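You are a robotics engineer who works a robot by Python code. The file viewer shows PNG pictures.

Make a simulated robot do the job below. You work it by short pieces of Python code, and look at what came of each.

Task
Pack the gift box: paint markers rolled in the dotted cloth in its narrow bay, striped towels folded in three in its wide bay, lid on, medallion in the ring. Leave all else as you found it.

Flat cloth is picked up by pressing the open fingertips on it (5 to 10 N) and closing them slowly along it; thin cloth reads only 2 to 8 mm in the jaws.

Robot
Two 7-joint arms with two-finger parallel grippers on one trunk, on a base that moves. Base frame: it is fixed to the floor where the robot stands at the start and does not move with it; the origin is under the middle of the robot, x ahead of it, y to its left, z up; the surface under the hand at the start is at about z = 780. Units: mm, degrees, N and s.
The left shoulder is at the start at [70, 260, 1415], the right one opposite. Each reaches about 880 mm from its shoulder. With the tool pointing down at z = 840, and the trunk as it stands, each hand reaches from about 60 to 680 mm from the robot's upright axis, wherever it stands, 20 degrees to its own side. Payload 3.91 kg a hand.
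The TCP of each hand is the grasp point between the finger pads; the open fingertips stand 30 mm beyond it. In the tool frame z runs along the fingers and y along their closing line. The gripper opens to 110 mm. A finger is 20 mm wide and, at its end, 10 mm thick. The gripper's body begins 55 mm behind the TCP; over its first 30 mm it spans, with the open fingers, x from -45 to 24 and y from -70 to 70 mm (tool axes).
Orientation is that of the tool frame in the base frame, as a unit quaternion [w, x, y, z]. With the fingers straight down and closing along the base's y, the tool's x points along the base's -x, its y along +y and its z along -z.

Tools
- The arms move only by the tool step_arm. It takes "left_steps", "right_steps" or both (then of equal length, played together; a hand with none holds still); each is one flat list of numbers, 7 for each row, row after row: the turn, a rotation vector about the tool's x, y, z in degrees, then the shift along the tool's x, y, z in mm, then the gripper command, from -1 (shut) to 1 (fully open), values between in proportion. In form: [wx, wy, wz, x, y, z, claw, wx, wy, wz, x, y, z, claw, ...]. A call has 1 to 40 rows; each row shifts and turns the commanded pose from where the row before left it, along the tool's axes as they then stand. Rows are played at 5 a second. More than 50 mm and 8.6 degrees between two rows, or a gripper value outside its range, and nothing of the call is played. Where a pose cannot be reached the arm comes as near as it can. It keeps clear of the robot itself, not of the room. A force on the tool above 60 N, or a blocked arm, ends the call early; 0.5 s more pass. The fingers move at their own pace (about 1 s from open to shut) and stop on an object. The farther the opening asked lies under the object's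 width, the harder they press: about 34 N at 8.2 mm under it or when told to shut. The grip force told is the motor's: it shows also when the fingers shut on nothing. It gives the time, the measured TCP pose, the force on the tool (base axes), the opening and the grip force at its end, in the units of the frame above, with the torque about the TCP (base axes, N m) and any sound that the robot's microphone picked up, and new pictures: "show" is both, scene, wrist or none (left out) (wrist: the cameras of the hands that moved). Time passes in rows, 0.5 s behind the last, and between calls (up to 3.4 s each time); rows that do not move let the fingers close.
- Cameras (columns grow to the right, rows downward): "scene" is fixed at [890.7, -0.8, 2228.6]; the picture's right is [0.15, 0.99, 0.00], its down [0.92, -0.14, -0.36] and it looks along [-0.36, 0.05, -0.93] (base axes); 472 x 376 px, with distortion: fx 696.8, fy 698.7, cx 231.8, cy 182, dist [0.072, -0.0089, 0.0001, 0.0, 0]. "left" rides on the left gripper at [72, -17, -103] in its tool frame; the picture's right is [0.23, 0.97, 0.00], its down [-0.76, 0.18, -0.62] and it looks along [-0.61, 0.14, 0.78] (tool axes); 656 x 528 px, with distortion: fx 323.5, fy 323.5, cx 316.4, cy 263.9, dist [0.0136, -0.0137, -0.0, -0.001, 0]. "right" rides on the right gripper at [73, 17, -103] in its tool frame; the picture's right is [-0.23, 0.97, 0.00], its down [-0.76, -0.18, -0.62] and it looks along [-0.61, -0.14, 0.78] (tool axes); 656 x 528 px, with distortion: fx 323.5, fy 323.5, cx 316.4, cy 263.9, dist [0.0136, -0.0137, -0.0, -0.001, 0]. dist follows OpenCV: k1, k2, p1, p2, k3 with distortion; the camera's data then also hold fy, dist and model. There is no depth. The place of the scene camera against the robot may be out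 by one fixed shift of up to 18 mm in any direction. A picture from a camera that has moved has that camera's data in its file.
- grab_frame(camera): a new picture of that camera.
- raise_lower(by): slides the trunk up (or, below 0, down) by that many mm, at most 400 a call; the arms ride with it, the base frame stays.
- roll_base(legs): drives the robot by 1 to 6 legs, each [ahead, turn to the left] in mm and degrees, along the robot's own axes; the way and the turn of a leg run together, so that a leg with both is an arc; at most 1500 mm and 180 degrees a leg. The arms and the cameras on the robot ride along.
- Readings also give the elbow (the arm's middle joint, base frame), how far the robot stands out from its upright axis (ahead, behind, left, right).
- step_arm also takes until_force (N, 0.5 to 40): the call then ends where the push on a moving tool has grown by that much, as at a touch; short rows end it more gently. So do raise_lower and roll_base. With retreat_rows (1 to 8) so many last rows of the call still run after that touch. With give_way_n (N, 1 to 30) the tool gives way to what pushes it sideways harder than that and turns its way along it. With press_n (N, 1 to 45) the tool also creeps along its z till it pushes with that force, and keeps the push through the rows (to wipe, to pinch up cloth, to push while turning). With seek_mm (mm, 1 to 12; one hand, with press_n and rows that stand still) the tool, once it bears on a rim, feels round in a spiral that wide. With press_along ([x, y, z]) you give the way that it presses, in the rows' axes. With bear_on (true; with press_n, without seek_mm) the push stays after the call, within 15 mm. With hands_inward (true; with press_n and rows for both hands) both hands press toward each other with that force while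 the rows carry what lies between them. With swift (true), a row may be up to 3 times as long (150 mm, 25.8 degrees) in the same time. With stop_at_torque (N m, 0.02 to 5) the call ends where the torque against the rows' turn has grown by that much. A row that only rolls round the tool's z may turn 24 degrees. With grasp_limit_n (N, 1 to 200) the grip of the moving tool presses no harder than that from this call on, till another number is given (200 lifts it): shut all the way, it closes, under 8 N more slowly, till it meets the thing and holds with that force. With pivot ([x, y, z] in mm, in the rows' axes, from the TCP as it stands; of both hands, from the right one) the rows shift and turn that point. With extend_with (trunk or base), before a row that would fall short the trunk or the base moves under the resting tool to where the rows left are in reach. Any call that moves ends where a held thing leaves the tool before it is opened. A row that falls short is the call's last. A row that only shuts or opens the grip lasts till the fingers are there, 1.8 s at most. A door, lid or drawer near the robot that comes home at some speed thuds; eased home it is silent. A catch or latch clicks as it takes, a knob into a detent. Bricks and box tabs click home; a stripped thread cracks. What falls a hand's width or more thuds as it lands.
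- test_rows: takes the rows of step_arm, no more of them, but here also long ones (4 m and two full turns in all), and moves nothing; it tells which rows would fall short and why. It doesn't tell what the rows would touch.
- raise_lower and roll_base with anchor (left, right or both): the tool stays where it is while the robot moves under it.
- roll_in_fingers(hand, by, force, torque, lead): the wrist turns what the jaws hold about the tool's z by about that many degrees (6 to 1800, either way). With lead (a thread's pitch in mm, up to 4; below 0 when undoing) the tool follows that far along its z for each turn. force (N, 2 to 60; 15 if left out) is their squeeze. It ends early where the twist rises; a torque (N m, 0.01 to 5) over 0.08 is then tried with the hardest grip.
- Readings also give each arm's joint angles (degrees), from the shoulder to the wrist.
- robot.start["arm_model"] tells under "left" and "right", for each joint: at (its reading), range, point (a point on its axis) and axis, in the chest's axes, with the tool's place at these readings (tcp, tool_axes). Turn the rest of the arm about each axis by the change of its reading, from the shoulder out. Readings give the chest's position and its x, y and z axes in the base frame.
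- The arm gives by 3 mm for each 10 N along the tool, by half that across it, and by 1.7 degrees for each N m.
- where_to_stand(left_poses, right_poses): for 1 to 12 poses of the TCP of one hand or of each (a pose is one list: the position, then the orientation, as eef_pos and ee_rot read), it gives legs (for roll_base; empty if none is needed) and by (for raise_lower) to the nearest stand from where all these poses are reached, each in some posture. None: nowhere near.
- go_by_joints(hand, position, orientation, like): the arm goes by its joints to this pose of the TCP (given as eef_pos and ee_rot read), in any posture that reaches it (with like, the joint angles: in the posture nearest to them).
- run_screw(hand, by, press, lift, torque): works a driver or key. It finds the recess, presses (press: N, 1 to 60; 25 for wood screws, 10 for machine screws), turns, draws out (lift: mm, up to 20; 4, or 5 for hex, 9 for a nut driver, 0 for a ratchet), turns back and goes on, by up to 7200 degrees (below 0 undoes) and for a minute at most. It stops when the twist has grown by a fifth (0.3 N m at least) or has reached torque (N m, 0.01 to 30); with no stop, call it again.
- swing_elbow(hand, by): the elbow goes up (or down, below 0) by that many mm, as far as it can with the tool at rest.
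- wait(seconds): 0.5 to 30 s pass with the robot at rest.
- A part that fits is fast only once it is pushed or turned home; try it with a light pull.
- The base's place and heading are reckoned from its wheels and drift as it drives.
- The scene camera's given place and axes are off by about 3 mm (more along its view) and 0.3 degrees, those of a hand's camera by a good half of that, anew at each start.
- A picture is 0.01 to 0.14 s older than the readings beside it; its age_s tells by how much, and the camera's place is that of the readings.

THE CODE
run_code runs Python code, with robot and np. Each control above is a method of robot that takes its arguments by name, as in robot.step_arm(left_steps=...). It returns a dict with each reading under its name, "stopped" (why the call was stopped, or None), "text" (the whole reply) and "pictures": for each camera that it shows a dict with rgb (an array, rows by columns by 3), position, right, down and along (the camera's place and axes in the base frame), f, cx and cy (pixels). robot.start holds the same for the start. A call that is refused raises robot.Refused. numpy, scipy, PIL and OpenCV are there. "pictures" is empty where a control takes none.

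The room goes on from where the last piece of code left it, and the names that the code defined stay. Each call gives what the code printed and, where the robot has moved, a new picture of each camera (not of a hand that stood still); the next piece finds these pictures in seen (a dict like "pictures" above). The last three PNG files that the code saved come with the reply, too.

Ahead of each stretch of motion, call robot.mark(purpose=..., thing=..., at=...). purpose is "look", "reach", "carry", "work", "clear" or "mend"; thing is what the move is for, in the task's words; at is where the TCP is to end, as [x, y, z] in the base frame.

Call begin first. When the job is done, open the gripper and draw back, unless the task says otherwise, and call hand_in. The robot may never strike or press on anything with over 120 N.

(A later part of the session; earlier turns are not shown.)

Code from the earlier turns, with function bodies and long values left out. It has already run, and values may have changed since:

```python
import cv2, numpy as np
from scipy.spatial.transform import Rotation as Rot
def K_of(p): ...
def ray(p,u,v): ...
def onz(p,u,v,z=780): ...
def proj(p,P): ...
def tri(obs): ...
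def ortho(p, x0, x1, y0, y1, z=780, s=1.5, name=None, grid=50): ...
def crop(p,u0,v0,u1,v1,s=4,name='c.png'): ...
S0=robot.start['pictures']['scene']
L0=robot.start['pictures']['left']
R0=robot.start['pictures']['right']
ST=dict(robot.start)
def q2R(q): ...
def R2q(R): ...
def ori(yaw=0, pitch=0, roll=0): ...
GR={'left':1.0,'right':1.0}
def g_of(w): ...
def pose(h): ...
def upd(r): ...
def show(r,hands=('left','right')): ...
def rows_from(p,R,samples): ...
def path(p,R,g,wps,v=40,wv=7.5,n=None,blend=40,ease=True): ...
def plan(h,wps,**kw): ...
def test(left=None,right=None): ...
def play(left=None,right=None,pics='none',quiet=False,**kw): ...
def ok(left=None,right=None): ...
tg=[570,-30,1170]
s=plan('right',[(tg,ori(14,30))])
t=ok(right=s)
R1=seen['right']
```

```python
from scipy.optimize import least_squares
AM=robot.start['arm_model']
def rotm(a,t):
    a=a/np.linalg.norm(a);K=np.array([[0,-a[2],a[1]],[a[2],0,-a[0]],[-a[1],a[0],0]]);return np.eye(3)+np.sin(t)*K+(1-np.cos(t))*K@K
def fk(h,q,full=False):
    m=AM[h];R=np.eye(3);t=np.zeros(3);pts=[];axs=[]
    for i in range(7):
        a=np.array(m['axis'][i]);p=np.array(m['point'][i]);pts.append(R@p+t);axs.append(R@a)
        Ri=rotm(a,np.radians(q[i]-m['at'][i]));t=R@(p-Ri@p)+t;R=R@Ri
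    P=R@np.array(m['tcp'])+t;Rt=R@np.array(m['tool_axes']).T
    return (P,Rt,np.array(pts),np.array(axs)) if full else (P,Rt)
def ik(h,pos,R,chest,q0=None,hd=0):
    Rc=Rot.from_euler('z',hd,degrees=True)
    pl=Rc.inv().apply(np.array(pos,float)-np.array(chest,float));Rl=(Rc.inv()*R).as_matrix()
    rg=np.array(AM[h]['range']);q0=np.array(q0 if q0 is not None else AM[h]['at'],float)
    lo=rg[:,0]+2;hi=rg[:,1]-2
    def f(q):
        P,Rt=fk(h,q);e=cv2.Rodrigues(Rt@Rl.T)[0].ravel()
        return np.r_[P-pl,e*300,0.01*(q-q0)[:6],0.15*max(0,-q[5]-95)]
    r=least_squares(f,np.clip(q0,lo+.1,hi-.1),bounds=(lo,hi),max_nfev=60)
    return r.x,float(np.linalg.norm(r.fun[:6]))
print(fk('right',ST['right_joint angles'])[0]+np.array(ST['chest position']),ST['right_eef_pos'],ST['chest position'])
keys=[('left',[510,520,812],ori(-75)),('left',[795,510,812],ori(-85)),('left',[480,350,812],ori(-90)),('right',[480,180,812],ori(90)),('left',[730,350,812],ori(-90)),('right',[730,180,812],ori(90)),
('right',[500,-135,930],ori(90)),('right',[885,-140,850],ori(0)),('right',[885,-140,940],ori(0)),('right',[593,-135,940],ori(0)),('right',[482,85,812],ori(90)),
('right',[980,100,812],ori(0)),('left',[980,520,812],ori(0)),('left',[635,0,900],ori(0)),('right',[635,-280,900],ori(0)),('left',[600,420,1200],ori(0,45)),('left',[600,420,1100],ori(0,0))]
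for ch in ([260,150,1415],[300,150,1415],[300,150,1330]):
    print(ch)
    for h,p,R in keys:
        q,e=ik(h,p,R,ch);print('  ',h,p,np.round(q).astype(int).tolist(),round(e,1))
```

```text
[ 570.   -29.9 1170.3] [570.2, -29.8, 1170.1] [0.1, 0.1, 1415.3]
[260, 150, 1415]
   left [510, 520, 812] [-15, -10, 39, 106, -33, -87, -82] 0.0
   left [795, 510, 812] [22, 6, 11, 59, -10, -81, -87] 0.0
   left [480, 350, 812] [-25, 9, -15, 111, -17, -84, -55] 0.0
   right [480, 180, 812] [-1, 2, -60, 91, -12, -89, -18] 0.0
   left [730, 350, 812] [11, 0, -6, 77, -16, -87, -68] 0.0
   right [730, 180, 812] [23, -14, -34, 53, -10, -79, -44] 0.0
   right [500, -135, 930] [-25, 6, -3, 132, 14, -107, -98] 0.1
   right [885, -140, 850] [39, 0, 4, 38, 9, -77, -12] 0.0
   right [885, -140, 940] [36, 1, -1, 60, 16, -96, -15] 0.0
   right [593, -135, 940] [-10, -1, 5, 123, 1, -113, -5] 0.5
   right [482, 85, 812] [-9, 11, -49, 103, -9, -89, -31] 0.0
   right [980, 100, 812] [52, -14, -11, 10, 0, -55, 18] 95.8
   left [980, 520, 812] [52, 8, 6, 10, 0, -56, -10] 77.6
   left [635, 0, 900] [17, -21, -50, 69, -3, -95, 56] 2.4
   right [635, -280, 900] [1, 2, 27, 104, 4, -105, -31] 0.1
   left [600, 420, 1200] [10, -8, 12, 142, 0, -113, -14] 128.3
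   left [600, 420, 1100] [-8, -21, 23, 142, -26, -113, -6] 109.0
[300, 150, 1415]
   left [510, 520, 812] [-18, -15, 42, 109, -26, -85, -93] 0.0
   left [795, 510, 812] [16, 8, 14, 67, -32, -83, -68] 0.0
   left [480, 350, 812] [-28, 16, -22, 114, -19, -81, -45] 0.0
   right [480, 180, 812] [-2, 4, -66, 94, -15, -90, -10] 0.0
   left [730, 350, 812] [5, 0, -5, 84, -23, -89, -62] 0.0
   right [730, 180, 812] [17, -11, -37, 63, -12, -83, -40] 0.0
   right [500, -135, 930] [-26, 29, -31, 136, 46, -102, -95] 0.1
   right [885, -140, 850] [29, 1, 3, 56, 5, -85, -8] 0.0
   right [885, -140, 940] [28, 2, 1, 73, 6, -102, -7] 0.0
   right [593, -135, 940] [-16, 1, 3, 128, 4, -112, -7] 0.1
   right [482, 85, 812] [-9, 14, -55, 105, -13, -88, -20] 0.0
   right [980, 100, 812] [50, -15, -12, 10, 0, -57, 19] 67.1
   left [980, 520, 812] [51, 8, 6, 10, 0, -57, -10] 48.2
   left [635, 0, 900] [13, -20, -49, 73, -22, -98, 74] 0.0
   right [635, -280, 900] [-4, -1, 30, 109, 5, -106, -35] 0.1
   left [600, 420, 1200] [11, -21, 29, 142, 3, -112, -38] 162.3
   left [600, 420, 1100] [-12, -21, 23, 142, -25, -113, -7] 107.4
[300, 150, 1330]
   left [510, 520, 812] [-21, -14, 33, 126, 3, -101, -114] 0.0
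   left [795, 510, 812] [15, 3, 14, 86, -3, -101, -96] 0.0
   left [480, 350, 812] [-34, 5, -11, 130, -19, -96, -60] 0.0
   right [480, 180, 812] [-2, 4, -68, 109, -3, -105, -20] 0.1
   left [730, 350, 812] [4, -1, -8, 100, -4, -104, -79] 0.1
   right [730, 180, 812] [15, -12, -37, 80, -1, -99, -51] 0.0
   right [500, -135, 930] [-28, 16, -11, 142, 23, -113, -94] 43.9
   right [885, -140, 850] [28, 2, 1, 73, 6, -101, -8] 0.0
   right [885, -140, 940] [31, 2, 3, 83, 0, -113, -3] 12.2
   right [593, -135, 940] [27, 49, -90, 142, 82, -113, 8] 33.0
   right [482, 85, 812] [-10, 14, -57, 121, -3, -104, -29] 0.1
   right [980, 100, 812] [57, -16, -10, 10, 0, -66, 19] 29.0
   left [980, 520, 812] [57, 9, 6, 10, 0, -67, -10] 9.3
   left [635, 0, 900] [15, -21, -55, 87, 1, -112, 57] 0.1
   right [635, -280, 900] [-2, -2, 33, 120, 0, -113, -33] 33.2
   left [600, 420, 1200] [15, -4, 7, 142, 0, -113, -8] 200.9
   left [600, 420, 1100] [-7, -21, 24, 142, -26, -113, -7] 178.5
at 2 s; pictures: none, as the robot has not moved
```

```python
sl=plan('left',[([400,345,900],ori(-40)),([251,365,900],ori(-74))],n=15)
sr=plan('right',[([480,-80,1050],ori(50,16)),([250,-140,950],ori(90,0))],n=15)
print(ok(left=sl,right=sr))
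print(np.abs(np.array(rows_from(*pose('right'),sr)).reshape(-1,7)).max(0),np.abs(np.array(rows_from(*pose('left'),sl)).reshape(-1,7)).max(0))
```

```text
left hand would fall short: row 1, 2, 3, 4, 5, 6, 7, 8, 9, 10, 11, 12, 13, 14, 15 (row 1: the arm would meet the robot's body; short by 3.0 mm and 1.0 degrees; another posture of the arm reaches the last pose; with extend_with the robot looks for a place from which the rows are in reach)
right hand would fall short: row 1, 2, 3, 4, 5, 6, 7, 8, 9, 10, 11, 12, 13, 14, 15 (row 1: the arm would meet the robot's body; short by 13.0 mm and 3.0 degrees; another posture of the arm reaches the last pose; with extend_with the robot looks for a place from which the rows are in reach)
[ 2.3  2.3  5.5 26.5 28.3 12.2  1. ] [ 0.   0.   5.4 18.7 19.6  0.5  1. ]
at 2 s; pictures: scene
```

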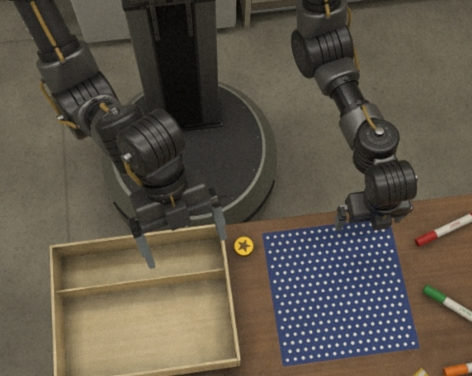

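```python
def o2(yaw=0,tx=0,ty=0):
    # hand yaw, then fingers leaned toward base +x by tx and toward base +y by ty
    return Rot.from_rotvec(np.radians([ty,-tx,0]))*ori(yaw)
for tx in (8,14,20):
    sl=plan('left',[([470,342,895],o2(-15,tx)),([370,350,890],o2(-55,tx)),([251,365,885],o2(-74,0))],n=16)
    print(tx,ok(left=sl)[:170])
for tx in (15,22,30):
  for ze in (950,920):
    sr=plan('right',[([520,-50,1040],o2(14,30)),([420,-100,970],o2(55,tx)),([270,-130,ze],o2(90,0))],n=16)
    print(tx,ze,ok(right=sr)[:170])
```

```text
8 left hand would fall short: row 11 (row 11: the arm would meet the robot's body; short by 9.0 mm and 3.0 degrees; another posture of the arm reaches the last pose; with e
14 left hand would fall short: row 10 (row 10: the arm would meet the robot's body; short by 12.0 mm and 5.0 degrees; another posture of the arm reaches the last pose; with 
20 every row is in reach
15 950 right hand would fall short: row 8, 9, 10, 11, 12, 13, 14, 15, 16 (row 8: the arm would meet the robot's body; short by 8.0 mm and 3.0 degrees; another posture of the arm
15 920 right hand would fall short: row 8, 9, 10, 11, 12, 13, 14, 15, 16 (row 8: the arm would meet the robot's body; short by 8.0 mm and 3.0 degrees; another posture of the arm
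22 950 right hand would fall short: row 11, 12, 13, 14, 15, 16 (row 11: the arm would meet the robot's body; short by 18.0 mm and 5.0 degrees; another posture of the arm reaches
22 920 right hand would fall short: row 11 (row 11: the arm would meet the robot's body; short by 9.0 mm and 2.0 degrees; another posture of the arm reaches the last pose; with 
30 950 every row is in reach
30 920 every row is in reach
at 2 s; pictures: scene
```

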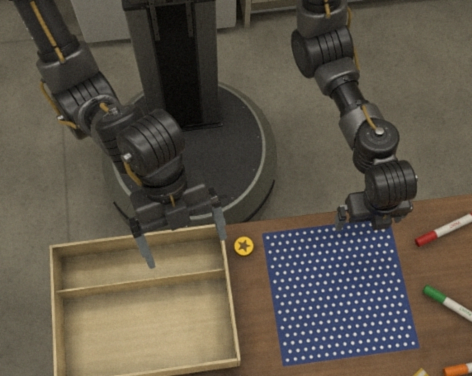

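```python
sl=plan('left',[([470,342,895],o2(-15,20),g_of(95)),([370,350,890],o2(-55,20),g_of(70)),([251,365,885],o2(-74,0),g_of(50))],n=16)
sr=plan('right',[([520,-50,1040],o2(14,30),g_of(90)),([420,-100,970],o2(55,30),g_of(60)),([270,-130,940],o2(90,0),g_of(40))],n=16)
t=ok(left=sl,right=sr);print(t)
if 'every row' in t:
    robot.mark(purpose='reach',thing='red paint marker',at=[511,515,885])
    r=play(left=sl,right=sr)
    if not r['stopped']:
        r=upd(robot.roll_base(legs=[[0,30],[300,0],[0,-30]]));print(r['text'])
```

```text
every row is in reach
t 8.0 stopped: None
left [250.4, 364.6, 885.7] z [0.0, -0.0, -1.0] y [0.962, 0.273, 0.004] F [0.8, -0.1, 0.1] T [0.03, 0.1, 0.0] w 51.8 gf 0.1 J [5.5, 55.6, -42.0, 118.5, -77.1, -46.4, 53.7]
right [268.2, -128.5, 940.9] z [-0.01, 0.0, -1.0] y [-1.0, 0.006, 0.007] F [-0.3, 0.0, 0.3] T [-0.02, -0.04, 0.0] w 40.5 gf 0.0 J [-16.2, -2.7, -19.1, 126.3, -19.3, -113.2, -54.1]
clock: 13.2
left_eef_pos: [508.4, 517.6, 885.2]
left_ee_rot: [0.002, 0.601, 0.799, 0.001]
left_wrist_force: [0.7, 0.2, -0.1]
left_torque: [-0.02, 0.08, 0.0]
left_width: 51.8
left_grip_force: 0.0
left_joint angles: [5.4, 55.6, -41.9, 118.4, -76.9, -46.3, 53.5]
left_elbow: [372.0, 713.0, 1187.0]
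right_eef_pos: [528.3, 24.3, 940.7]
right_ee_rot: [-0.002, -0.706, 0.708, 0.003]
right_wrist_force: [-0.6, 0.4, 0.7]
right_torque: [-0.06, -0.08, 0.01]
right_width: 40.5
right_grip_force: 0.0
right_joint angles: [-16.2, -2.7, -19.1, 126.2, -19.3, -113.2, -54.0]
right_elbow: [253.0, -81.0, 1044.0]
trunk travel left (down, up): [-925.0, 15.0]
robot x, y, heading: [257.8, 151.4, 0.3]
stands out: [350.0, 280.0, 640.0, 320.0]
chest position: [259.4, 151.9, 1414.7]
chest axes: [[1.0, 0.0036, 0.0], [-0.0036, 1.0, -0.0005], [0.0, 0.0005, 1.0]]
at 13 s; pictures: scene, right, left
```

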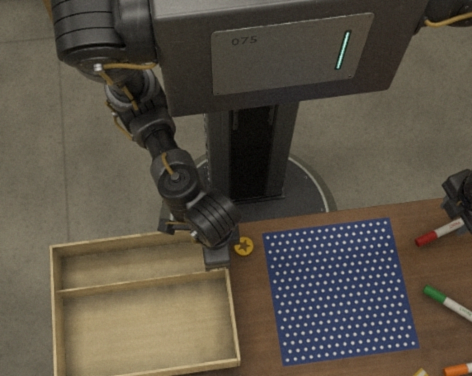

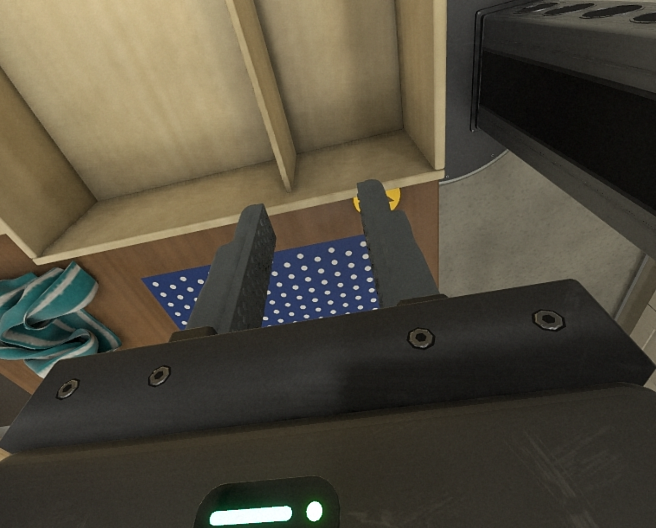

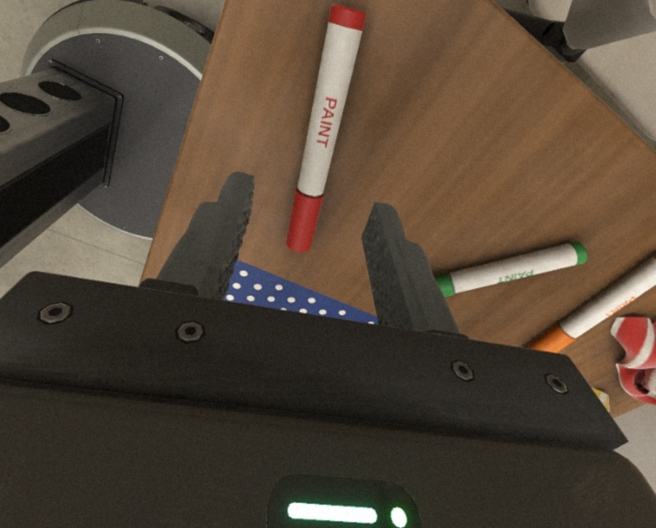

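```python
L2=seen['left'];R2=seen['right'];S2=seen['scene']
print('cloth corner near-left',onz(L2,237,261),'expected ~[466,408]')
print('cloth far-right',onz(R2,141,278),'expected [742,125]')
print('box rim near-left outer',onz(R2,445,178,869),'far-left',onz(R2,36,265,869))
print('red',onz(L2,348,13,790),onz(L2,299,246,790))
print('green',onz(L2,583,253,790),onz(L2,442,286,790))
ortho(L2,420,860,380,640,z=790,s=2.5,name='o.png')
ortho(R2,420,800,-150,100,z=869,s=2.5,name='o2.png')
```

```text
cloth corner near-left [495.2 409.7 780. ] expected ~[466,408]
cloth far-right [745.2 132.1 780. ] expected [742,125]
box rim near-left outer [456.7  44.4 869. ] far-left [729.4  44.  869. ]
red [487. 588. 790.] [529.4 454.1 790. ]
green [721.4 553.7 790. ] [651.3 475.7 790. ]
at 13 s; pictures: o.png, o2.png
```

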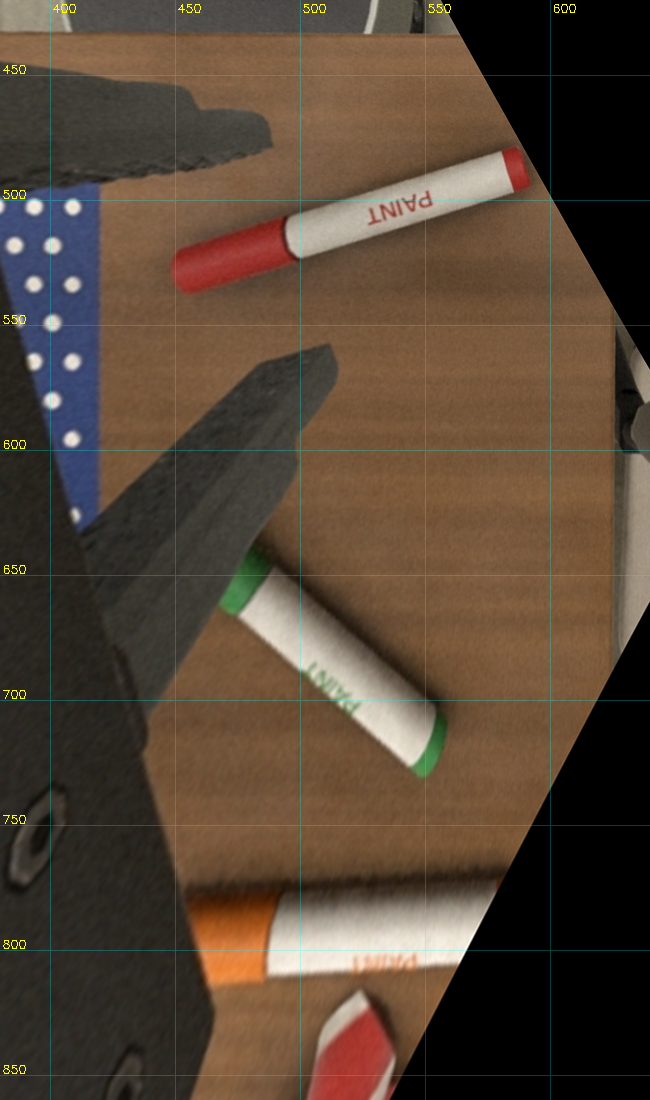

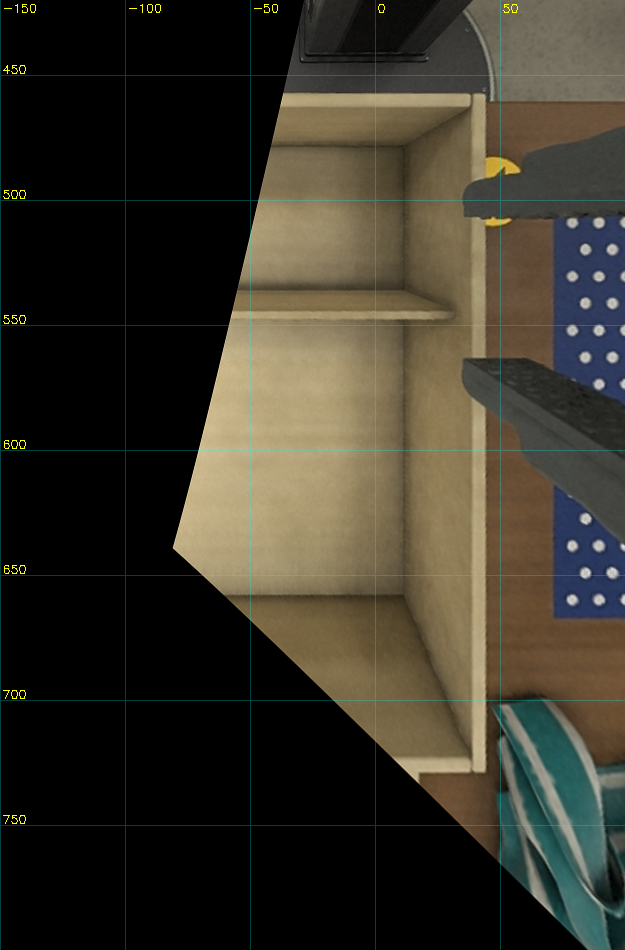

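```python
def hold(h,g,n):
    p,R=pose(h);g0=GR[h]
    return [(p,R,g) for i in range(n)]
def grip(h,w,n=3,**kw):
    g=g_of(w);r=robot.step_arm(**{h+'_steps':[0,0,0,0,0,0,g]*n},**kw);upd(r);GR[h]=g
    print('grip',h,r[h+'_width'],r[h+'_grip_force'],r[h+'_wrist_force'],r[h+'_eef_pos'],r['stopped']);return r
def go(h,wps,check=True,pk={},**kw):
    s=plan(h,wps,**pk)
    if check:
        t=ok(**{h:s})
        if 'every row' not in t: raise RuntimeError(t)
    r=play(**{h:s},**kw)
    return r
robot.mark(purpose='reach',thing='red paint marker',at=[508,521,814])
r=go('left',[([508.2,521,814],o2(-72.4),g_of(40))],pk=dict(v=25))
r=grip('left',8,2)
if 14<r['left_width']<22:
    robot.mark(purpose='carry',thing='red paint marker',at=[547,268,816])
    r=go('left',[([510,515,855],None),([547,275,855],o2(-89.4)),([547,268,817],None)],pk=dict(v=32))
```

```text
t 14.5 stopped: None
left [507.6, 521.0, 813.6] z [-0.0, 0.0, -1.0] y [0.954, 0.301, -0.001] F [0.5, 0.1, 0.4] T [-0.02, 0.06, 0.0] w 40.0 gf 0.2 J [1.2, 51.9, -44.3, 104.2, -57.7, -46.9, 33.5]
grip left 17.7 33.4 [0.4, -0.1, 0.4] [507.6, 521.1, 814.5] None
t 18.4 stopped: None
left [548.5, 267.5, 816.1] z [0.0, 0.0, -1.0] y [1.0, 0.016, 0.001] F [0.2, 0.0, 0.2] T [-0.01, 0.03, 0.01] w 17.7 gf 33.0 J [46.3, 17.3, -104.8, 96.9, -65.1, -44.7, 75.7]
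at 18 s; pictures: scene, left
```

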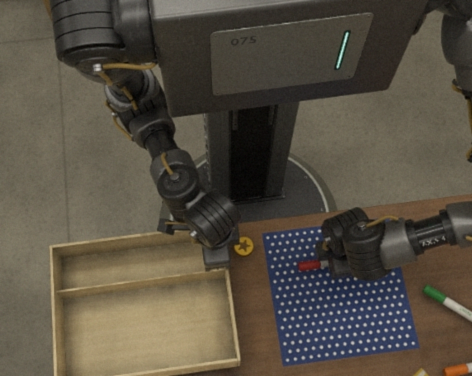

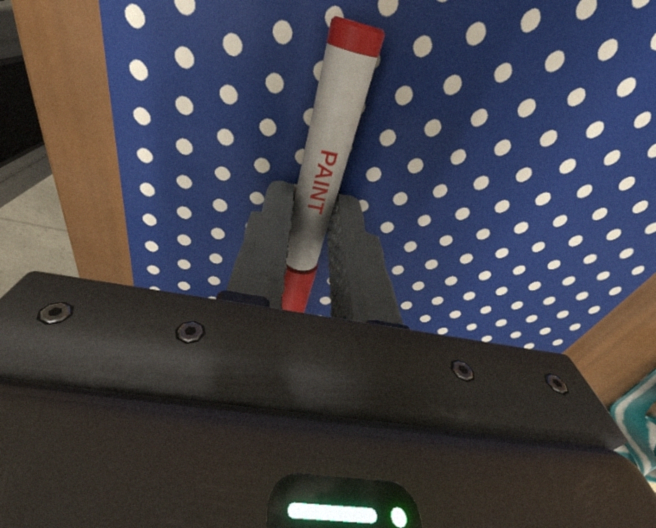

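```python
robot.mark(purpose='clear',thing='red paint marker',at=[548,268,850])
r=grip('left',27,2)
robot.mark(purpose='reach',thing='green paint marker',at=[676,498,814])
r=go('left',[([548.5,268,855],None,g_of(30)),([676,498,858],o2(-129),g_of(42)),([676,498,835],None)],pk=dict(v=36))
L3=robot.grab_frame(camera='left')['pictures']['left']
ortho(L3,600,760,400,600,z=789,s=4,name='o.png',grid=25)
```

```text
grip left 26.9 0.1 [0.3, 0.2, 0.3] [548.5, 267.6, 816.0] None
t 21.8 stopped: None
left [676.6, 497.1, 835.3] z [0.0, -0.0, -1.0] y [0.776, -0.63, 0.002] F [0.3, 0.0, 0.3] T [0.01, 0.03, 0.01] w 41.6 gf 0.2 J [60.2, 42.6, -110.8, 87.6, -47.3, -19.7, 2.1]
at 22 s; pictures: scene, left, o.png
```

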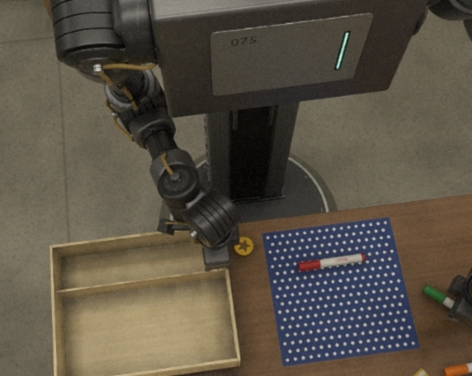

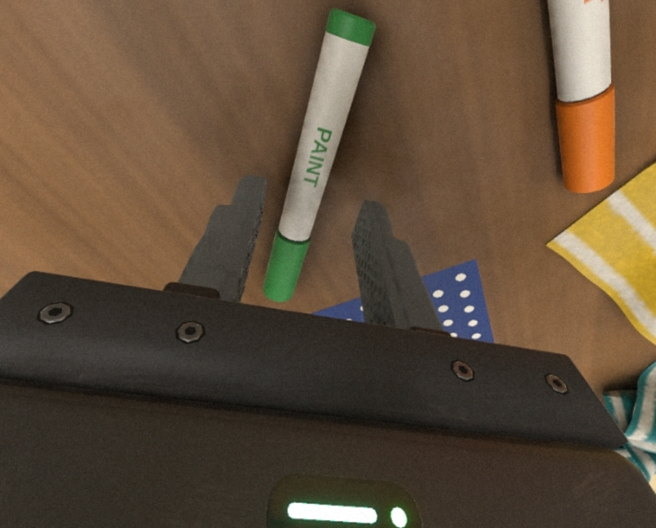

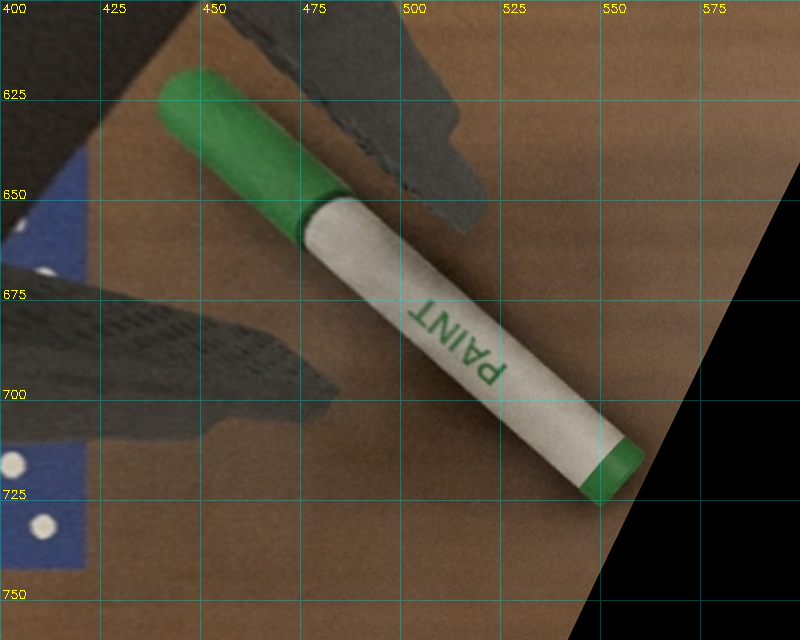

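```python
L3=seen['left']
print('orange',onz(L3,588,180,789),onz(L3,585,95,789),onz(L3,579,2,789))
print('red on cloth',onz(seen['scene'],300,267,790),onz(seen['scene'],366,258,790))
r=go('left',[([673.5,500.5,814.5],o2(-131))],pk=dict(v=15))
r=grip('left',8,2)
if 14<r['left_width']<22:
    robot.mark(purpose='carry',thing='green paint marker',at=[581,268,816])
    r=go('left',[([672,495,855],None),([581,275,858],o2(-89.6)),([581,268,816.5],None)],pk=dict(v=32))
    if abs(r['left_wrist_force'][2])<5:
        robot.mark(purpose='clear',thing='green paint marker',at=[581,268,850])
        r=grip('left',25,2)
        robot.mark(purpose='reach',thing='orange paint marker',at=[790,513,814])
        r=go('left',[([581,268,857],None,g_of(28)),([790,513,862],o2(-86.5),g_of(38)),([790,513,845],None)],pk=dict(v=36))
        L4=robot.grab_frame(camera='left')['pictures']['left']
        ortho(L4,720,900,400,620,z=789,s=4,name='o.png',grid=25)
```

```text
orange [799.2 447.  789. ] [797.1 489.7 789. ] [794.9 524.7 789. ]
red on cloth [548.5 195.8 790. ] [549.7 337.4 790. ]
t 22.7 stopped: None
left [673.4, 501.1, 814.7] z [-0.0, -0.0, -1.0] y [0.754, -0.657, -0.001] F [0.2, 0.4, 0.2] T [-0.04, 0.02, 0.01] w 41.6 gf 0.1 J [58.1, 41.6, -111.5, 83.9, -44.4, -18.8, -2.2]
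grip left 17.7 34.0 [0.1, 0.5, 0.2] [673.6, 501.1, 814.6] None
t 26.6 stopped: None
left [580.9, 267.1, 816.1] z [-0.0, 0.0, -1.0] y [1.0, 0.006, 0.0] F [0.1, 0.2, 0.6] T [-0.02, 0.02, 0.0] w 17.7 gf 33.8 J [49.0, 16.8, -104.5, 92.9, -63.6, -40.4, 71.6]
grip left 24.8 0.1 [0.6, 0.1, 0.4] [580.3, 268.3, 815.7] None
t 30.4 stopped: None
left [789.6, 512.5, 845.3] z [0.0, -0.01, -1.0] y [0.998, 0.059, 0.003] F [0.4, -0.2, 0.4] T [0.04, 0.05, 0.0] w 38.9 gf 0.1 J [60.7, 33.2, -99.9, 59.2, -54.9, -7.9, 28.8]
at 30 s; pictures: scene, left, o.png
```

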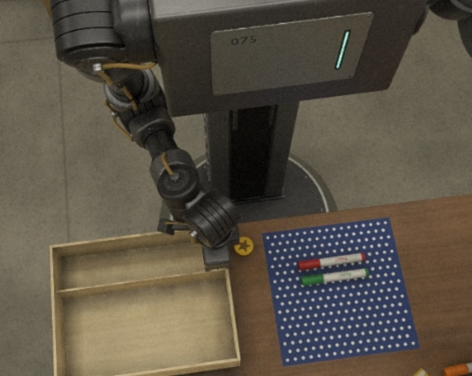

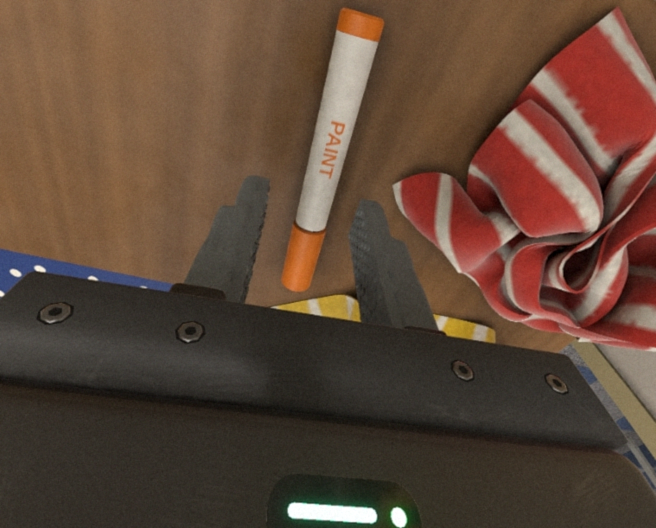

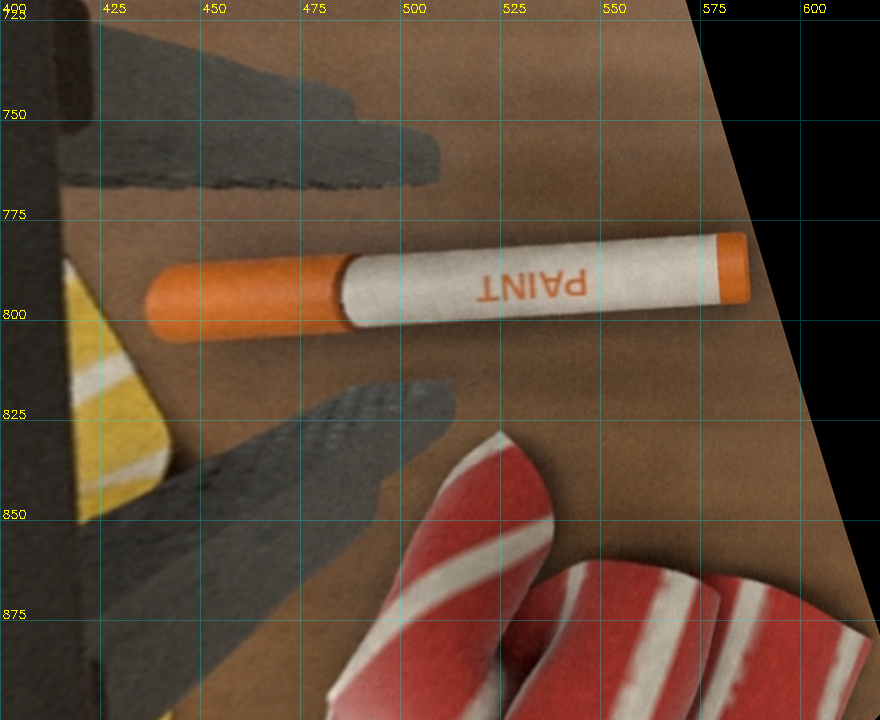

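```python
L4=seen['left']
r=go('left',[([791,514.5,830],None,g_of(28)),([791,514.5,814.5],o2(-86.7),g_of(28))],pk=dict(v=12))
r=grip('left',8,2)
if 14<r['left_width']<22:
    robot.mark(purpose='carry',thing='orange paint marker',at=[613,268,816])
    r=go('left',[([785,512,856],None),([614,275,858],o2(-89.6)),([613.5,268,816.5],None)],pk=dict(v=32))
    if abs(r['left_wrist_force'][2])<5:
        robot.mark(purpose='clear',thing='orange paint marker',at=[613,268,845])
        r=grip('left',25,2)
        r=go('left',[([613.5,268,846],None,g_of(27)),([582,268,850],None,g_of(100))],pk=dict(v=16))
        L5=robot.grab_frame(camera='left')['pictures']['left']
        ortho(L5,440,700,160,420,z=790,s=3,name='o.png',grid=25)
```

```text
t 31.5 stopped: None
left [791.7, 515.1, 814.4] z [-0.01, 0.0, -1.0] y [0.998, 0.059, -0.006] F [0.5, -0.1, 0.3] T [0.02, 0.06, 0.0] w 27.8 gf 0.0 J [58.0, 28.8, -101.1, 49.2, -52.2, -4.7, 24.8]
grip left 17.7 34.0 [0.4, 0.2, 0.5] [791.7, 515.1, 814.4] None
t 35.5 stopped: None
left [612.7, 267.6, 814.9] z [-0.0, 0.0, -1.0] y [1.0, 0.008, 0.0] F [0.4, 0.6, -0.1] T [-0.08, 0.05, 0.01] w 17.7 gf 34.0 J [50.3, 16.3, -103.1, 87.8, -62.4, -36.9, 67.1]
grip left 24.8 0.0 [0.6, -0.1, 0.2] [613.1, 267.8, 815.3] None
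t 37.9 stopped: None
left [582.0, 267.8, 849.7] z [0.01, 0.0, -1.0] y [1.0, 0.008, 0.006] F [0.3, -0.1, 0.3] T [0.04, 0.03, 0.0] w 99.6 gf 0.0 J [50.9, 17.6, -102.1, 99.1, -70.8, -40.7, 78.8]
at 38 s; pictures: scene, left, o.png
```

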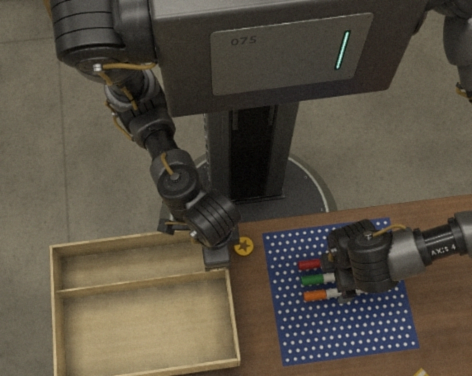

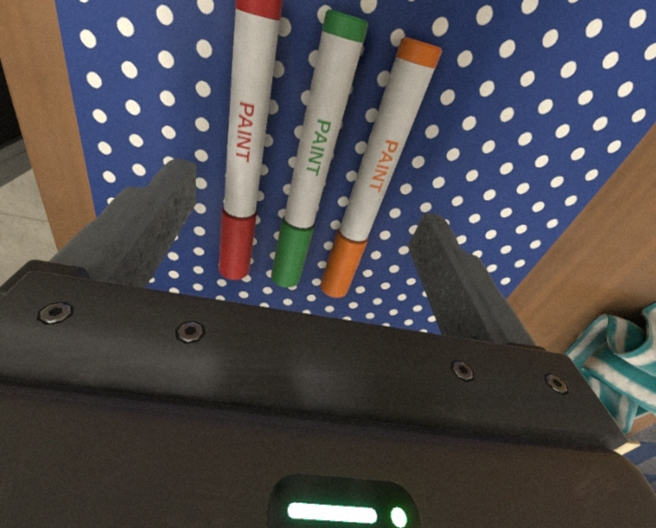

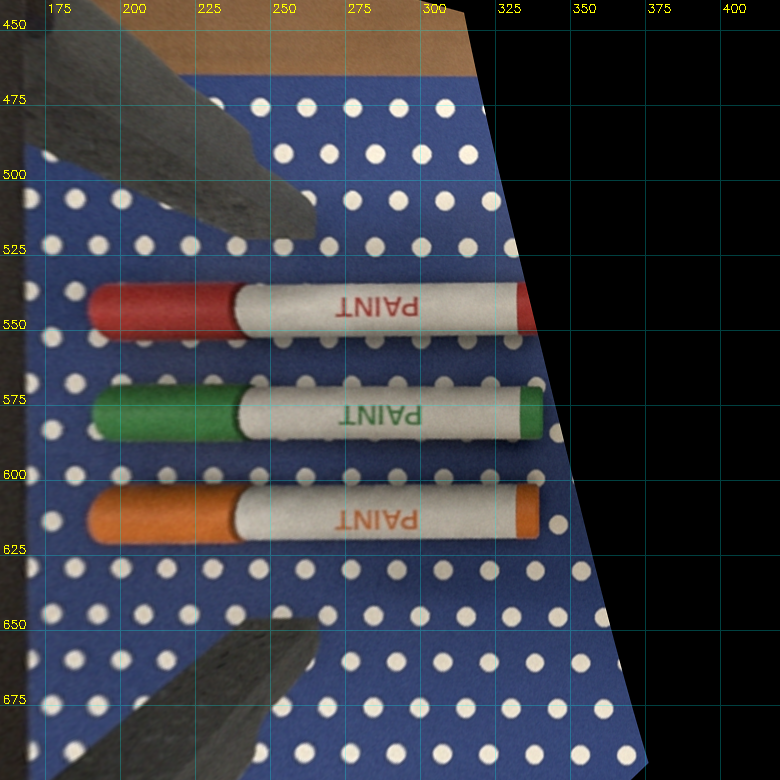

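```python
robot.mark(purpose='work',thing='paint markers',at=[580,268,817])
r=go('left',[([580,268,817],o2(-89.6))],pk=dict(v=14))
rows=[]
for w in (90,80,71,64,59,56,56): rows+=[0,0,0,0,0,0,g_of(w)]
r=upd(robot.step_arm(left_steps=rows));GR['left']=g_of(56);show(r,['left'])
r=grip('left',66,1)
robot.mark(purpose='reach',thing='dotted cloth',at=[491,358,822])
sl=plan('left',[([580,268,850],None,g_of(66)),([491,358,850],o2(-89.4),g_of(40)),([491,358,824],None)],n=10,v=25)
sr=plan('right',[([500,110,930],o2(90.6)),([490,178,870],None),([490,178,824],None)],n=10,v=25)
t=ok(left=sl,right=sr);print(t)
if 'every row' in t: r=play(left=sl,right=sr)
```

```text
t 39.2 stopped: None
left [579.4, 267.9, 817.0] z [-0.0, 0.0, -1.0] y [1.0, 0.007, -0.004] F [0.6, -0.1, -0.4] T [0.02, 0.08, 0.0] w 99.6 gf 0.2 J [48.0, 17.2, -103.0, 92.9, -64.5, -40.9, 71.1]
t 41.8 stopped: None
left [579.8, 268.0, 817.4] z [-0.0, -0.0, -1.0] y [1.0, 0.007, -0.003] F [0.3, 0.2, -0.5] T [-0.02, 0.05, 0.0] w 56.8 gf 3.7 J [48.8, 17.0, -104.3, 93.0, -63.7, -40.3, 71.6]
left_mean force [0.27, -0.25, -0.24]
right_mean force [-0.43, 0.39, 0.26]
grip left 65.8 0.0 [0.4, -0.1, 0.4] [579.7, 268.0, 817.3] None
right hand would fall short: row 3, 4, 5 (row 3: the arm would meet the robot's body; short by 8.0 mm and 0.0 degrees; another posture of the arm reaches the last pose; with extend_with the robot looks for a place from which the rows are in reach)
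at 42 s; pictures: scene, left
```

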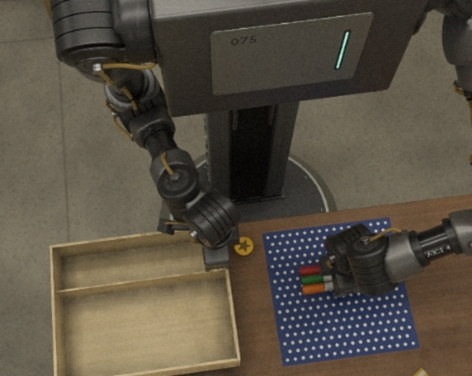

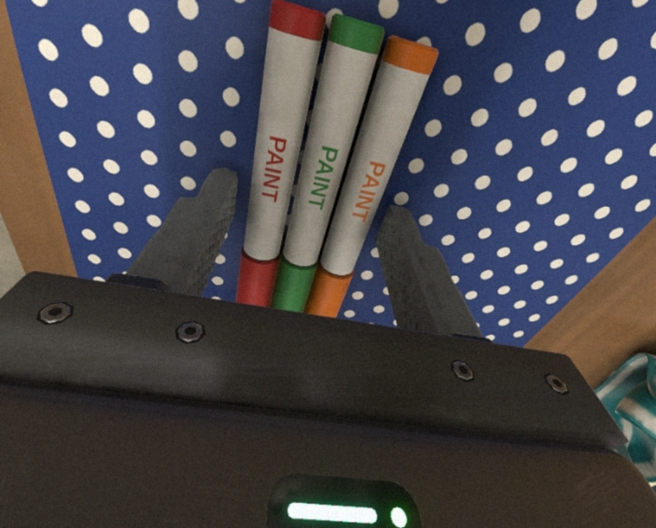

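```python
def foldwps(y,yaw,tx):
    return [([509,y,812],o2(yaw)),([520,y,845],o2(yaw)),([565,y,872],o2(yaw,tx*.4)),([612,y,845],o2(yaw,tx))]
for ty in (10,18,25):
  for tx in (-20,-40):
    sr=plan('right',[([515,90,925],o2(90.6,5,ty)),([495,178,860],o2(90.6,0,ty*.5)),([490,178,824],o2(90.6))]+foldwps(178,90.6,tx),v=25)
    print(ty,tx,len(sr),ok(right=sr)[:200])
for tx in (-20,-40):
    sl=plan('left',[([580,268,850],None,g_of(66)),([491,358,850],o2(-89.4),g_of(40)),([491,358,824],None)]+foldwps(358,-89.4,tx),v=25)
    print(tx,len(sl),ok(left=sl)[:200])
```

```text
10 -20 17 right hand would fall short: row 15, 16, 17 (row 15: the arm would meet the robot's body; short by 22.0 mm and 5.0 degrees; another posture of the arm reaches the last pose; with extend_with the robot
10 -40 18 right hand would fall short: row 13, 14, 15, 16, 17, 18 (row 13: the arm would meet the robot's body; short by 12.0 mm and 4.0 degrees; the last pose is in reach with the trunk moved by -50.0 mm; with
18 -20 17 right hand would fall short: row 15, 16, 17 (row 15: the arm would meet the robot's body; short by 22.0 mm and 5.0 degrees; another posture of the arm reaches the last pose; with extend_with the robot
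18 -40 18 right hand would fall short: row 14, 15, 16, 17, 18 (row 14: the arm would meet the robot's body; short by 18.0 mm and 7.0 degrees; the last pose is in reach with the trunk moved by -50.0 mm; with ext
25 -20 18 right hand would fall short: row 16, 17, 18 (row 16: the arm would meet the robot's body; short by 19.0 mm and 5.0 degrees; another posture of the arm reaches the last pose; with extend_with the robot
25 -40 19 right hand would fall short: row 15, 16, 17, 18, 19 (row 15: the arm would meet the robot's body; short by 14.0 mm and 5.0 degrees; the last pose is in reach with the trunk moved by -50.0 mm; with ext
-20 16 every row is in reach
-40 17 every row is in reach
at 42 s; pictures: scene
```

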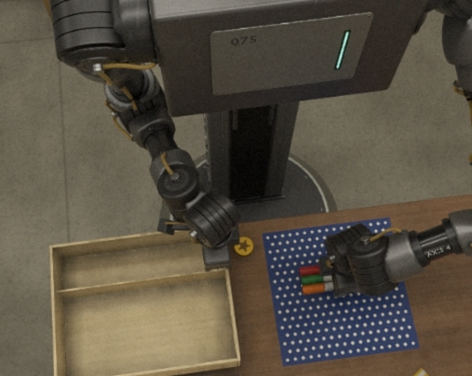

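```python
robot.mark(purpose='reach',thing='dotted cloth',at=[490,178,824])
r=upd(robot.swing_elbow(hand='right',by=140));show(r,['right']);print(r['right_elbow'])
for tx in (-20,-30,-40):
    sr=plan('right',[([505,110,930],o2(90.6)),([490,178,870],o2(90.6)),([490,178,824],o2(90.6))]+foldwps(178,90.6,tx),v=25)
    print(tx,len(sr),ok(right=sr)[:260])
```

```text
t 44.2 stopped: None
right [528.9, 23.8, 940.4] z [-0.01, 0.0, -1.0] y [-1.0, 0.003, 0.007] F [-0.2, -0.1, 0.7] T [0.0, -0.03, 0.0] w 40.5 gf 0.0 J [13.7, 24.2, -76.0, 125.8, 52.8, -114.5, -63.3]
[423.0, -236.0, 1069.0]
-20 18 right hand would fall short: row 4, 5, 17, 18 (row 4: the arm would meet the robot's body; short by 21.0 mm and 0.0 degrees; another posture of the arm reaches the last pose; with extend_with the robot looks for a place from which the rows are in reach)
-30 18 right hand would fall short: row 4, 5, 16, 17, 18 (row 4: the arm would meet the robot's body; short by 23.0 mm and 0.0 degrees; another posture of the arm reaches the last pose; with extend_with the robot looks for a place from which the rows are in reach)
-40 19 right hand would fall short: row 4, 5, 16, 17, 18, 19 (row 4: the arm would meet the robot's body; short by 23.0 mm and 0.0 degrees; the last pose is in reach with the trunk moved by -50.0 mm; with extend_with the robot looks for a place from which the rows ar
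at 44 s; pictures: scene
```

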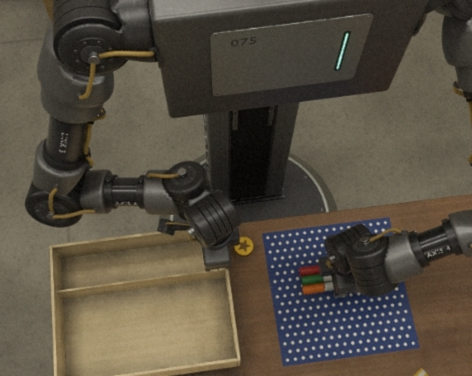

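```python
def camgap(h,q):
    P,Rt,pts,ax=fk(h,q,True)
    c=P+Rt@np.array([72,-17 if h=='left' else 17,-103.])
    def seg(a,b,c):
        t=np.clip((c-a)@(b-a)/((b-a)@(b-a)),0,1);return np.linalg.norm(a+t*(b-a)-c)
    return min(seg(pts[3],pts[4],c),seg(pts[4],pts[5],c))
for h,q in (('left',AM['left']['at']),('right',AM['right']['at']),('right',[31.8,-12.1,-22.8,106.5,-10.5,-111.0,20.8]),('right',[-16.2,-2.7,-19.1,126.3,-19.3,-113.2,-54.1]),('right',ST['right_joint angles'])):
    print(h,round(camgap(h,q),1))
def fam(h,pos,R,j3s=range(-140,60,20),chest=None):
    chest=np.array(chest if chest is not None else ST['chest position'],float);Rc=np.array(ST['chest axes']).T
    pl=Rc.T@(np.array(pos,float)-chest);Rl=Rc.T@R.as_matrix();rg=np.array(AM[h]['range']);out=[]
    for j3 in j3s:
        best=None
        for q0 in ([20,10,90,0,-90,0],[50,20,90,-60 if h=='left' else 60,-40,60],[50,20,90,60 if h=='left' else -60,-40,-60]):
            def f(x):
                q=np.r_[x[:2],j3,x[2:]];P,Rt=fk(h,q);return np.r_[P-pl,cv2.Rodrigues(Rt@Rl.T)[0].ravel()*300]
            idx=[0,1,3,4,5,6]
            r=least_squares(f,q0,bounds=(rg[idx,0],rg[idx,1]),max_nfev=50)
            if best is None or r.cost<best.cost: best=r
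            if best.cost<.5:break
        if best.cost<2:
            q=np.r_[best.x[:2],j3,best.x[2:]];out.append(q)
            print('   ',np.round(q).astype(int).tolist(),'gap',round(camgap(h,q)),'elbow',np.round(fk(h,q,True)[2][3]+chest))
    return out
for p,R in (([490,178,850],o2(90)),([612,178,845],o2(90,-30)),([725,178,812],o2(90)),([545,178,840],o2(90,40))):
    print(p);fam('right',p,R)
```

```text
left 72.8
right 73.3
right 72.3
right 75.9
right 72.8
[490, 178, 850]
    [66, -22, -140, 96, -51, -25, 119] gap 114 elbow [ 636.   50. 1255.]
    [54, -11, -120, 93, -70, -36, 107] gap 114 elbow [ 618.  -12. 1186.]
    [7, 1, -80, 95, 53, -99, -63] gap 95 elbow [ 380.  -88. 1038.]
    [-1, 2, -60, 99, -2, -97, -28] gap 80 elbow [ 338.  -94. 1035.]
    [-5, -6, -40, 95, -59, -99, 8] gap 78 elbow [ 323.  -50. 1039.]
[612, 178, 845]
    [67, -18, -140, 55, -47, 33, 83] gap 114 elbow [ 646.   27. 1254.]
    [60, -16, -120, 44, -68, 21, 64] gap 114 elbow [ 630.   21. 1220.]
    [53, -16, -100, 32, -80, 3, 50] gap 114 elbow [ 611.   27. 1198.]
    [13, -20, -20, 62, 0, -109, -61] gap 86 elbow [ 440.   33. 1080.]
    [30, -21, 0, 30, -82, -100, 10] gap 77 elbow [ 533.   25. 1122.]
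[725, 178, 812]
    [65, -18, -140, 48, -44, 6, 80] gap 114 elbow [ 640.   29. 1243.]
    [59, -15, -120, 42, -54, -6, 63] gap 114 elbow [ 631.   12. 1217.]
    [54, -12, -100, 38, -60, -20, 48] gap 114 elbow [ 619.    1. 1194.]
    [48, -10, -80, 37, -62, -37, 34] gap 114 elbow [ 605.  -11. 1171.]
    [41, -9, -60, 39, -59, -54, 18] gap 114 elbow [ 582.  -21. 1144.]
    [30, -10, -40, 48, -43, -73, -9] gap 105 elbow [ 534.  -24. 1106.]
[545, 178, 840]
    [39, -6, -140, 88, 53, -95, -3] gap 82 elbow [ 546.  -51. 1108.]
    [38, -1, -120, 92, -19, -94, 49] gap 107 elbow [ 550.  -76. 1107.]
    [-4, -4, -80, 83, 77, -45, -86] gap 114 elbow [ 310.  -53. 1039.]
    [-16, -9, -60, 86, 64, -32, -97] gap 114 elbow [ 244.  -21. 1055.]
    [-27, -19, -40, 89, 48, -21, -110] gap 114 elbow [ 192.   35. 1091.]
at 44 s; pictures: none, as the robot has not moved
```

```python
def foldwps(y,yaw,tx,ty):
    return [([509,y,812],o2(yaw)),([520,y,845],o2(yaw,0,ty*.5)),([565,y,868],o2(yaw,tx*.4,ty)),([612,y,842],o2(yaw,tx,ty))]
for ty in (8,15):
  for tx in (0,-12,-20):
    sr=plan('right',[([515,90,925],o2(90.6,5,15)),([495,178,860],o2(90.6,0,8)),([490,178,824],o2(90.6))]+foldwps(178,90.6,tx,ty),v=25)
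    print(ty,tx,len(sr),ok(right=sr)[:150])
```

```text
8 0 17 right hand would fall short: row 17 (row 17: the arm would meet the robot's body; short by 9.0 mm and 0.0 degrees; another posture of the arm reaches 
8 -12 17 right hand would fall short: row 15, 16, 17 (row 15: the arm would meet the robot's body; short by 22.0 mm and 3.0 degrees; another posture of the arm
8 -20 17 right hand would fall short: row 14, 15, 16, 17 (row 14: the arm would meet the robot's body; short by 8.0 mm and 2.0 degrees; another posture of the 
15 0 17 right hand would fall short: row 14 (row 14: the arm would meet the robot's body; short by 19.0 mm and 3.0 degrees; another posture of the arm reaches
15 -12 17 right hand would fall short: row 14, 15, 16, 17 (row 14: the arm would meet the robot's body; short by 22.0 mm and 4.0 degrees; another posture of the
15 -20 17 right hand would fall short: row 13, 14, 15, 16, 17 (row 13: the arm would meet the robot's body; short by 5.0 mm and 1.0 degrees; another posture of
at 44 s; pictures: scene
```

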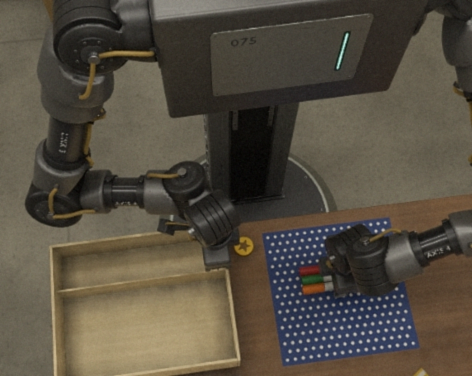

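```python
robot.mark(purpose='reach',thing='dotted cloth',at=[491,358,824])
r=go('left',[([580,268,852],None,g_of(66))],pk=dict(v=16))
r=upd(robot.roll_base(legs=[[0,20]]));show(r);print(r['robot x, y, heading'])
for ty in (0,8):
  for tx in (-15,-30,-40):
    sr=plan('right',[([500,170,875],o2(95,0,ty)),([490,178,824],o2(90.6))]+foldwps(178,90.6,tx,0),v=25)
    print(ty,tx,len(sr),ok(right=sr)[:150])
for tx in (-15,-30,-40):
    sl=plan('left',[([491,358,850],o2(-89.4),g_of(40)),([491,358,824],None)]+foldwps(358,-89.4,tx,0),v=25)
    print(tx,len(sl),ok(left=sl)[:200])
```

```text
t 45.4 stopped: None
left [579.6, 268.2, 852.3] z [-0.0, -0.0, -1.0] y [1.0, 0.007, -0.003] F [0.2, -0.2, 0.0] T [0.03, 0.03, 0.0] w 65.8 gf 0.1 J [51.4, 17.5, -102.5, 99.9, -71.4, -40.1, 79.9]
t 47.3 stopped: None
left [518.2, 373.4, 852.1] z [-0.0, -0.0, -1.0] y [0.934, 0.357, -0.003] F [0.0, 0.0, 0.4] T [0.0, 0.0, 0.01] w 65.8 gf 0.0 J [51.4, 17.5, -102.5, 99.8, -71.3, -40.1, 79.9]
right [555.8, 126.5, 940.3] z [-0.01, 0.0, -1.0] y [-0.937, -0.348, 0.007] F [-0.6, -0.1, 0.7] T [0.01, -0.08, 0.0] w 40.5 gf 0.0 J [14.2, 24.2, -76.7, 125.6, 53.9, -114.6, -63.7]
[259.2, 152.4, 20.8]
0 -15 14 every row is in reach
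0 -30 15 every row is in reach
0 -40 15 right hand would fall short: row 13, 14, 15 (row 13: joint 6 at its end (1 is at the shoulder); short by 14.0 mm and 6.0 degrees; another posture of t
8 -15 14 every row is in reach
8 -30 15 every row is in reach
8 -40 15 right hand would fall short: row 13, 14, 15 (row 13: joint 6 at its end (1 is at the shoulder); short by 14.0 mm and 6.0 degrees; another posture of t
-15 12 every row is in reach
-30 12 every row is in reach
-40 13 left hand would fall short: row 12, 13 (row 12: the arm can't take that pose from this posture; short by 6.0 mm and 3.0 degrees; another posture of the arm reaches the last pose; with extend_with the
at 47 s; pictures: scene, right, left
```

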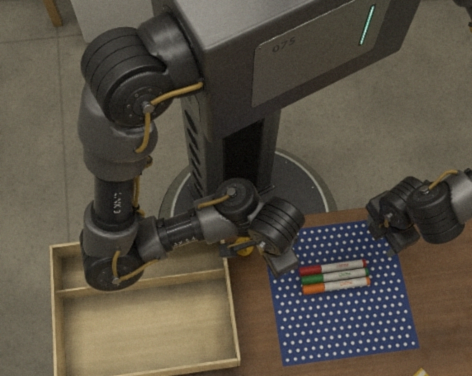

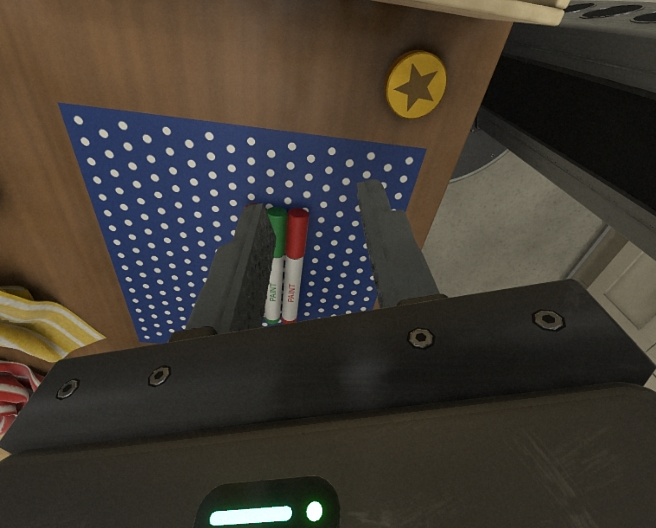

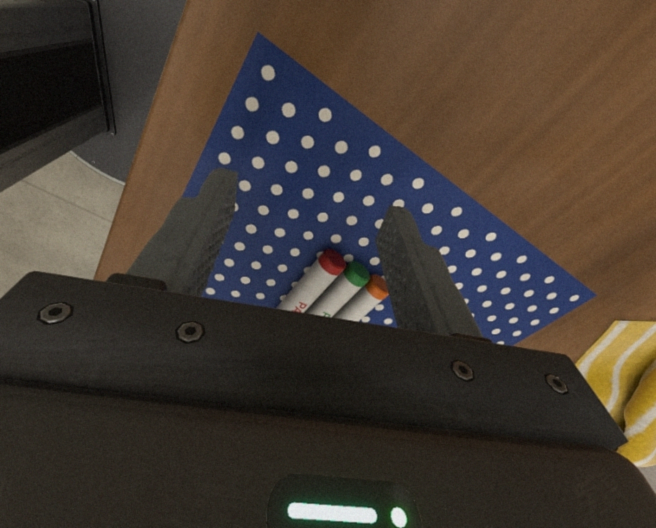

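```python
L6=seen['left'];R6=seen['right']
print('L near-left',onz(L6,257,32,781),'far-left',onz(L6,597,295,781))
print('R near-right',onz(R6,426,149,781),'far-right',onz(R6,58,102,781))
print('markers R',onz(R6,297,215,790),onz(R6,289,320,790),'L',onz(L6,332,259,790),onz(L6,379,286,790))
print('medal',onz(R6,415,85,787),onz(R6,386,85,787),onz(R6,446,85,787))
crop(R6,370,35,470,135,7,'c.png')
```

```text
L near-left [460.1 413.5 781. ] far-left [741.4 413.1 781. ]
R near-right [464.2 132.2 781. ] far-right [745.4 132.4 781. ]
markers R [562.7 200.4 790. ] [559.5 340.4 790. ] L [555.6 335.9 790. ] [595.9 335.1 790. ]
medal [489.4  88.  787. ] [509.7  90.5 787. ] [467.6  85.2 787. ]
at 47 s; pictures: c.png
```

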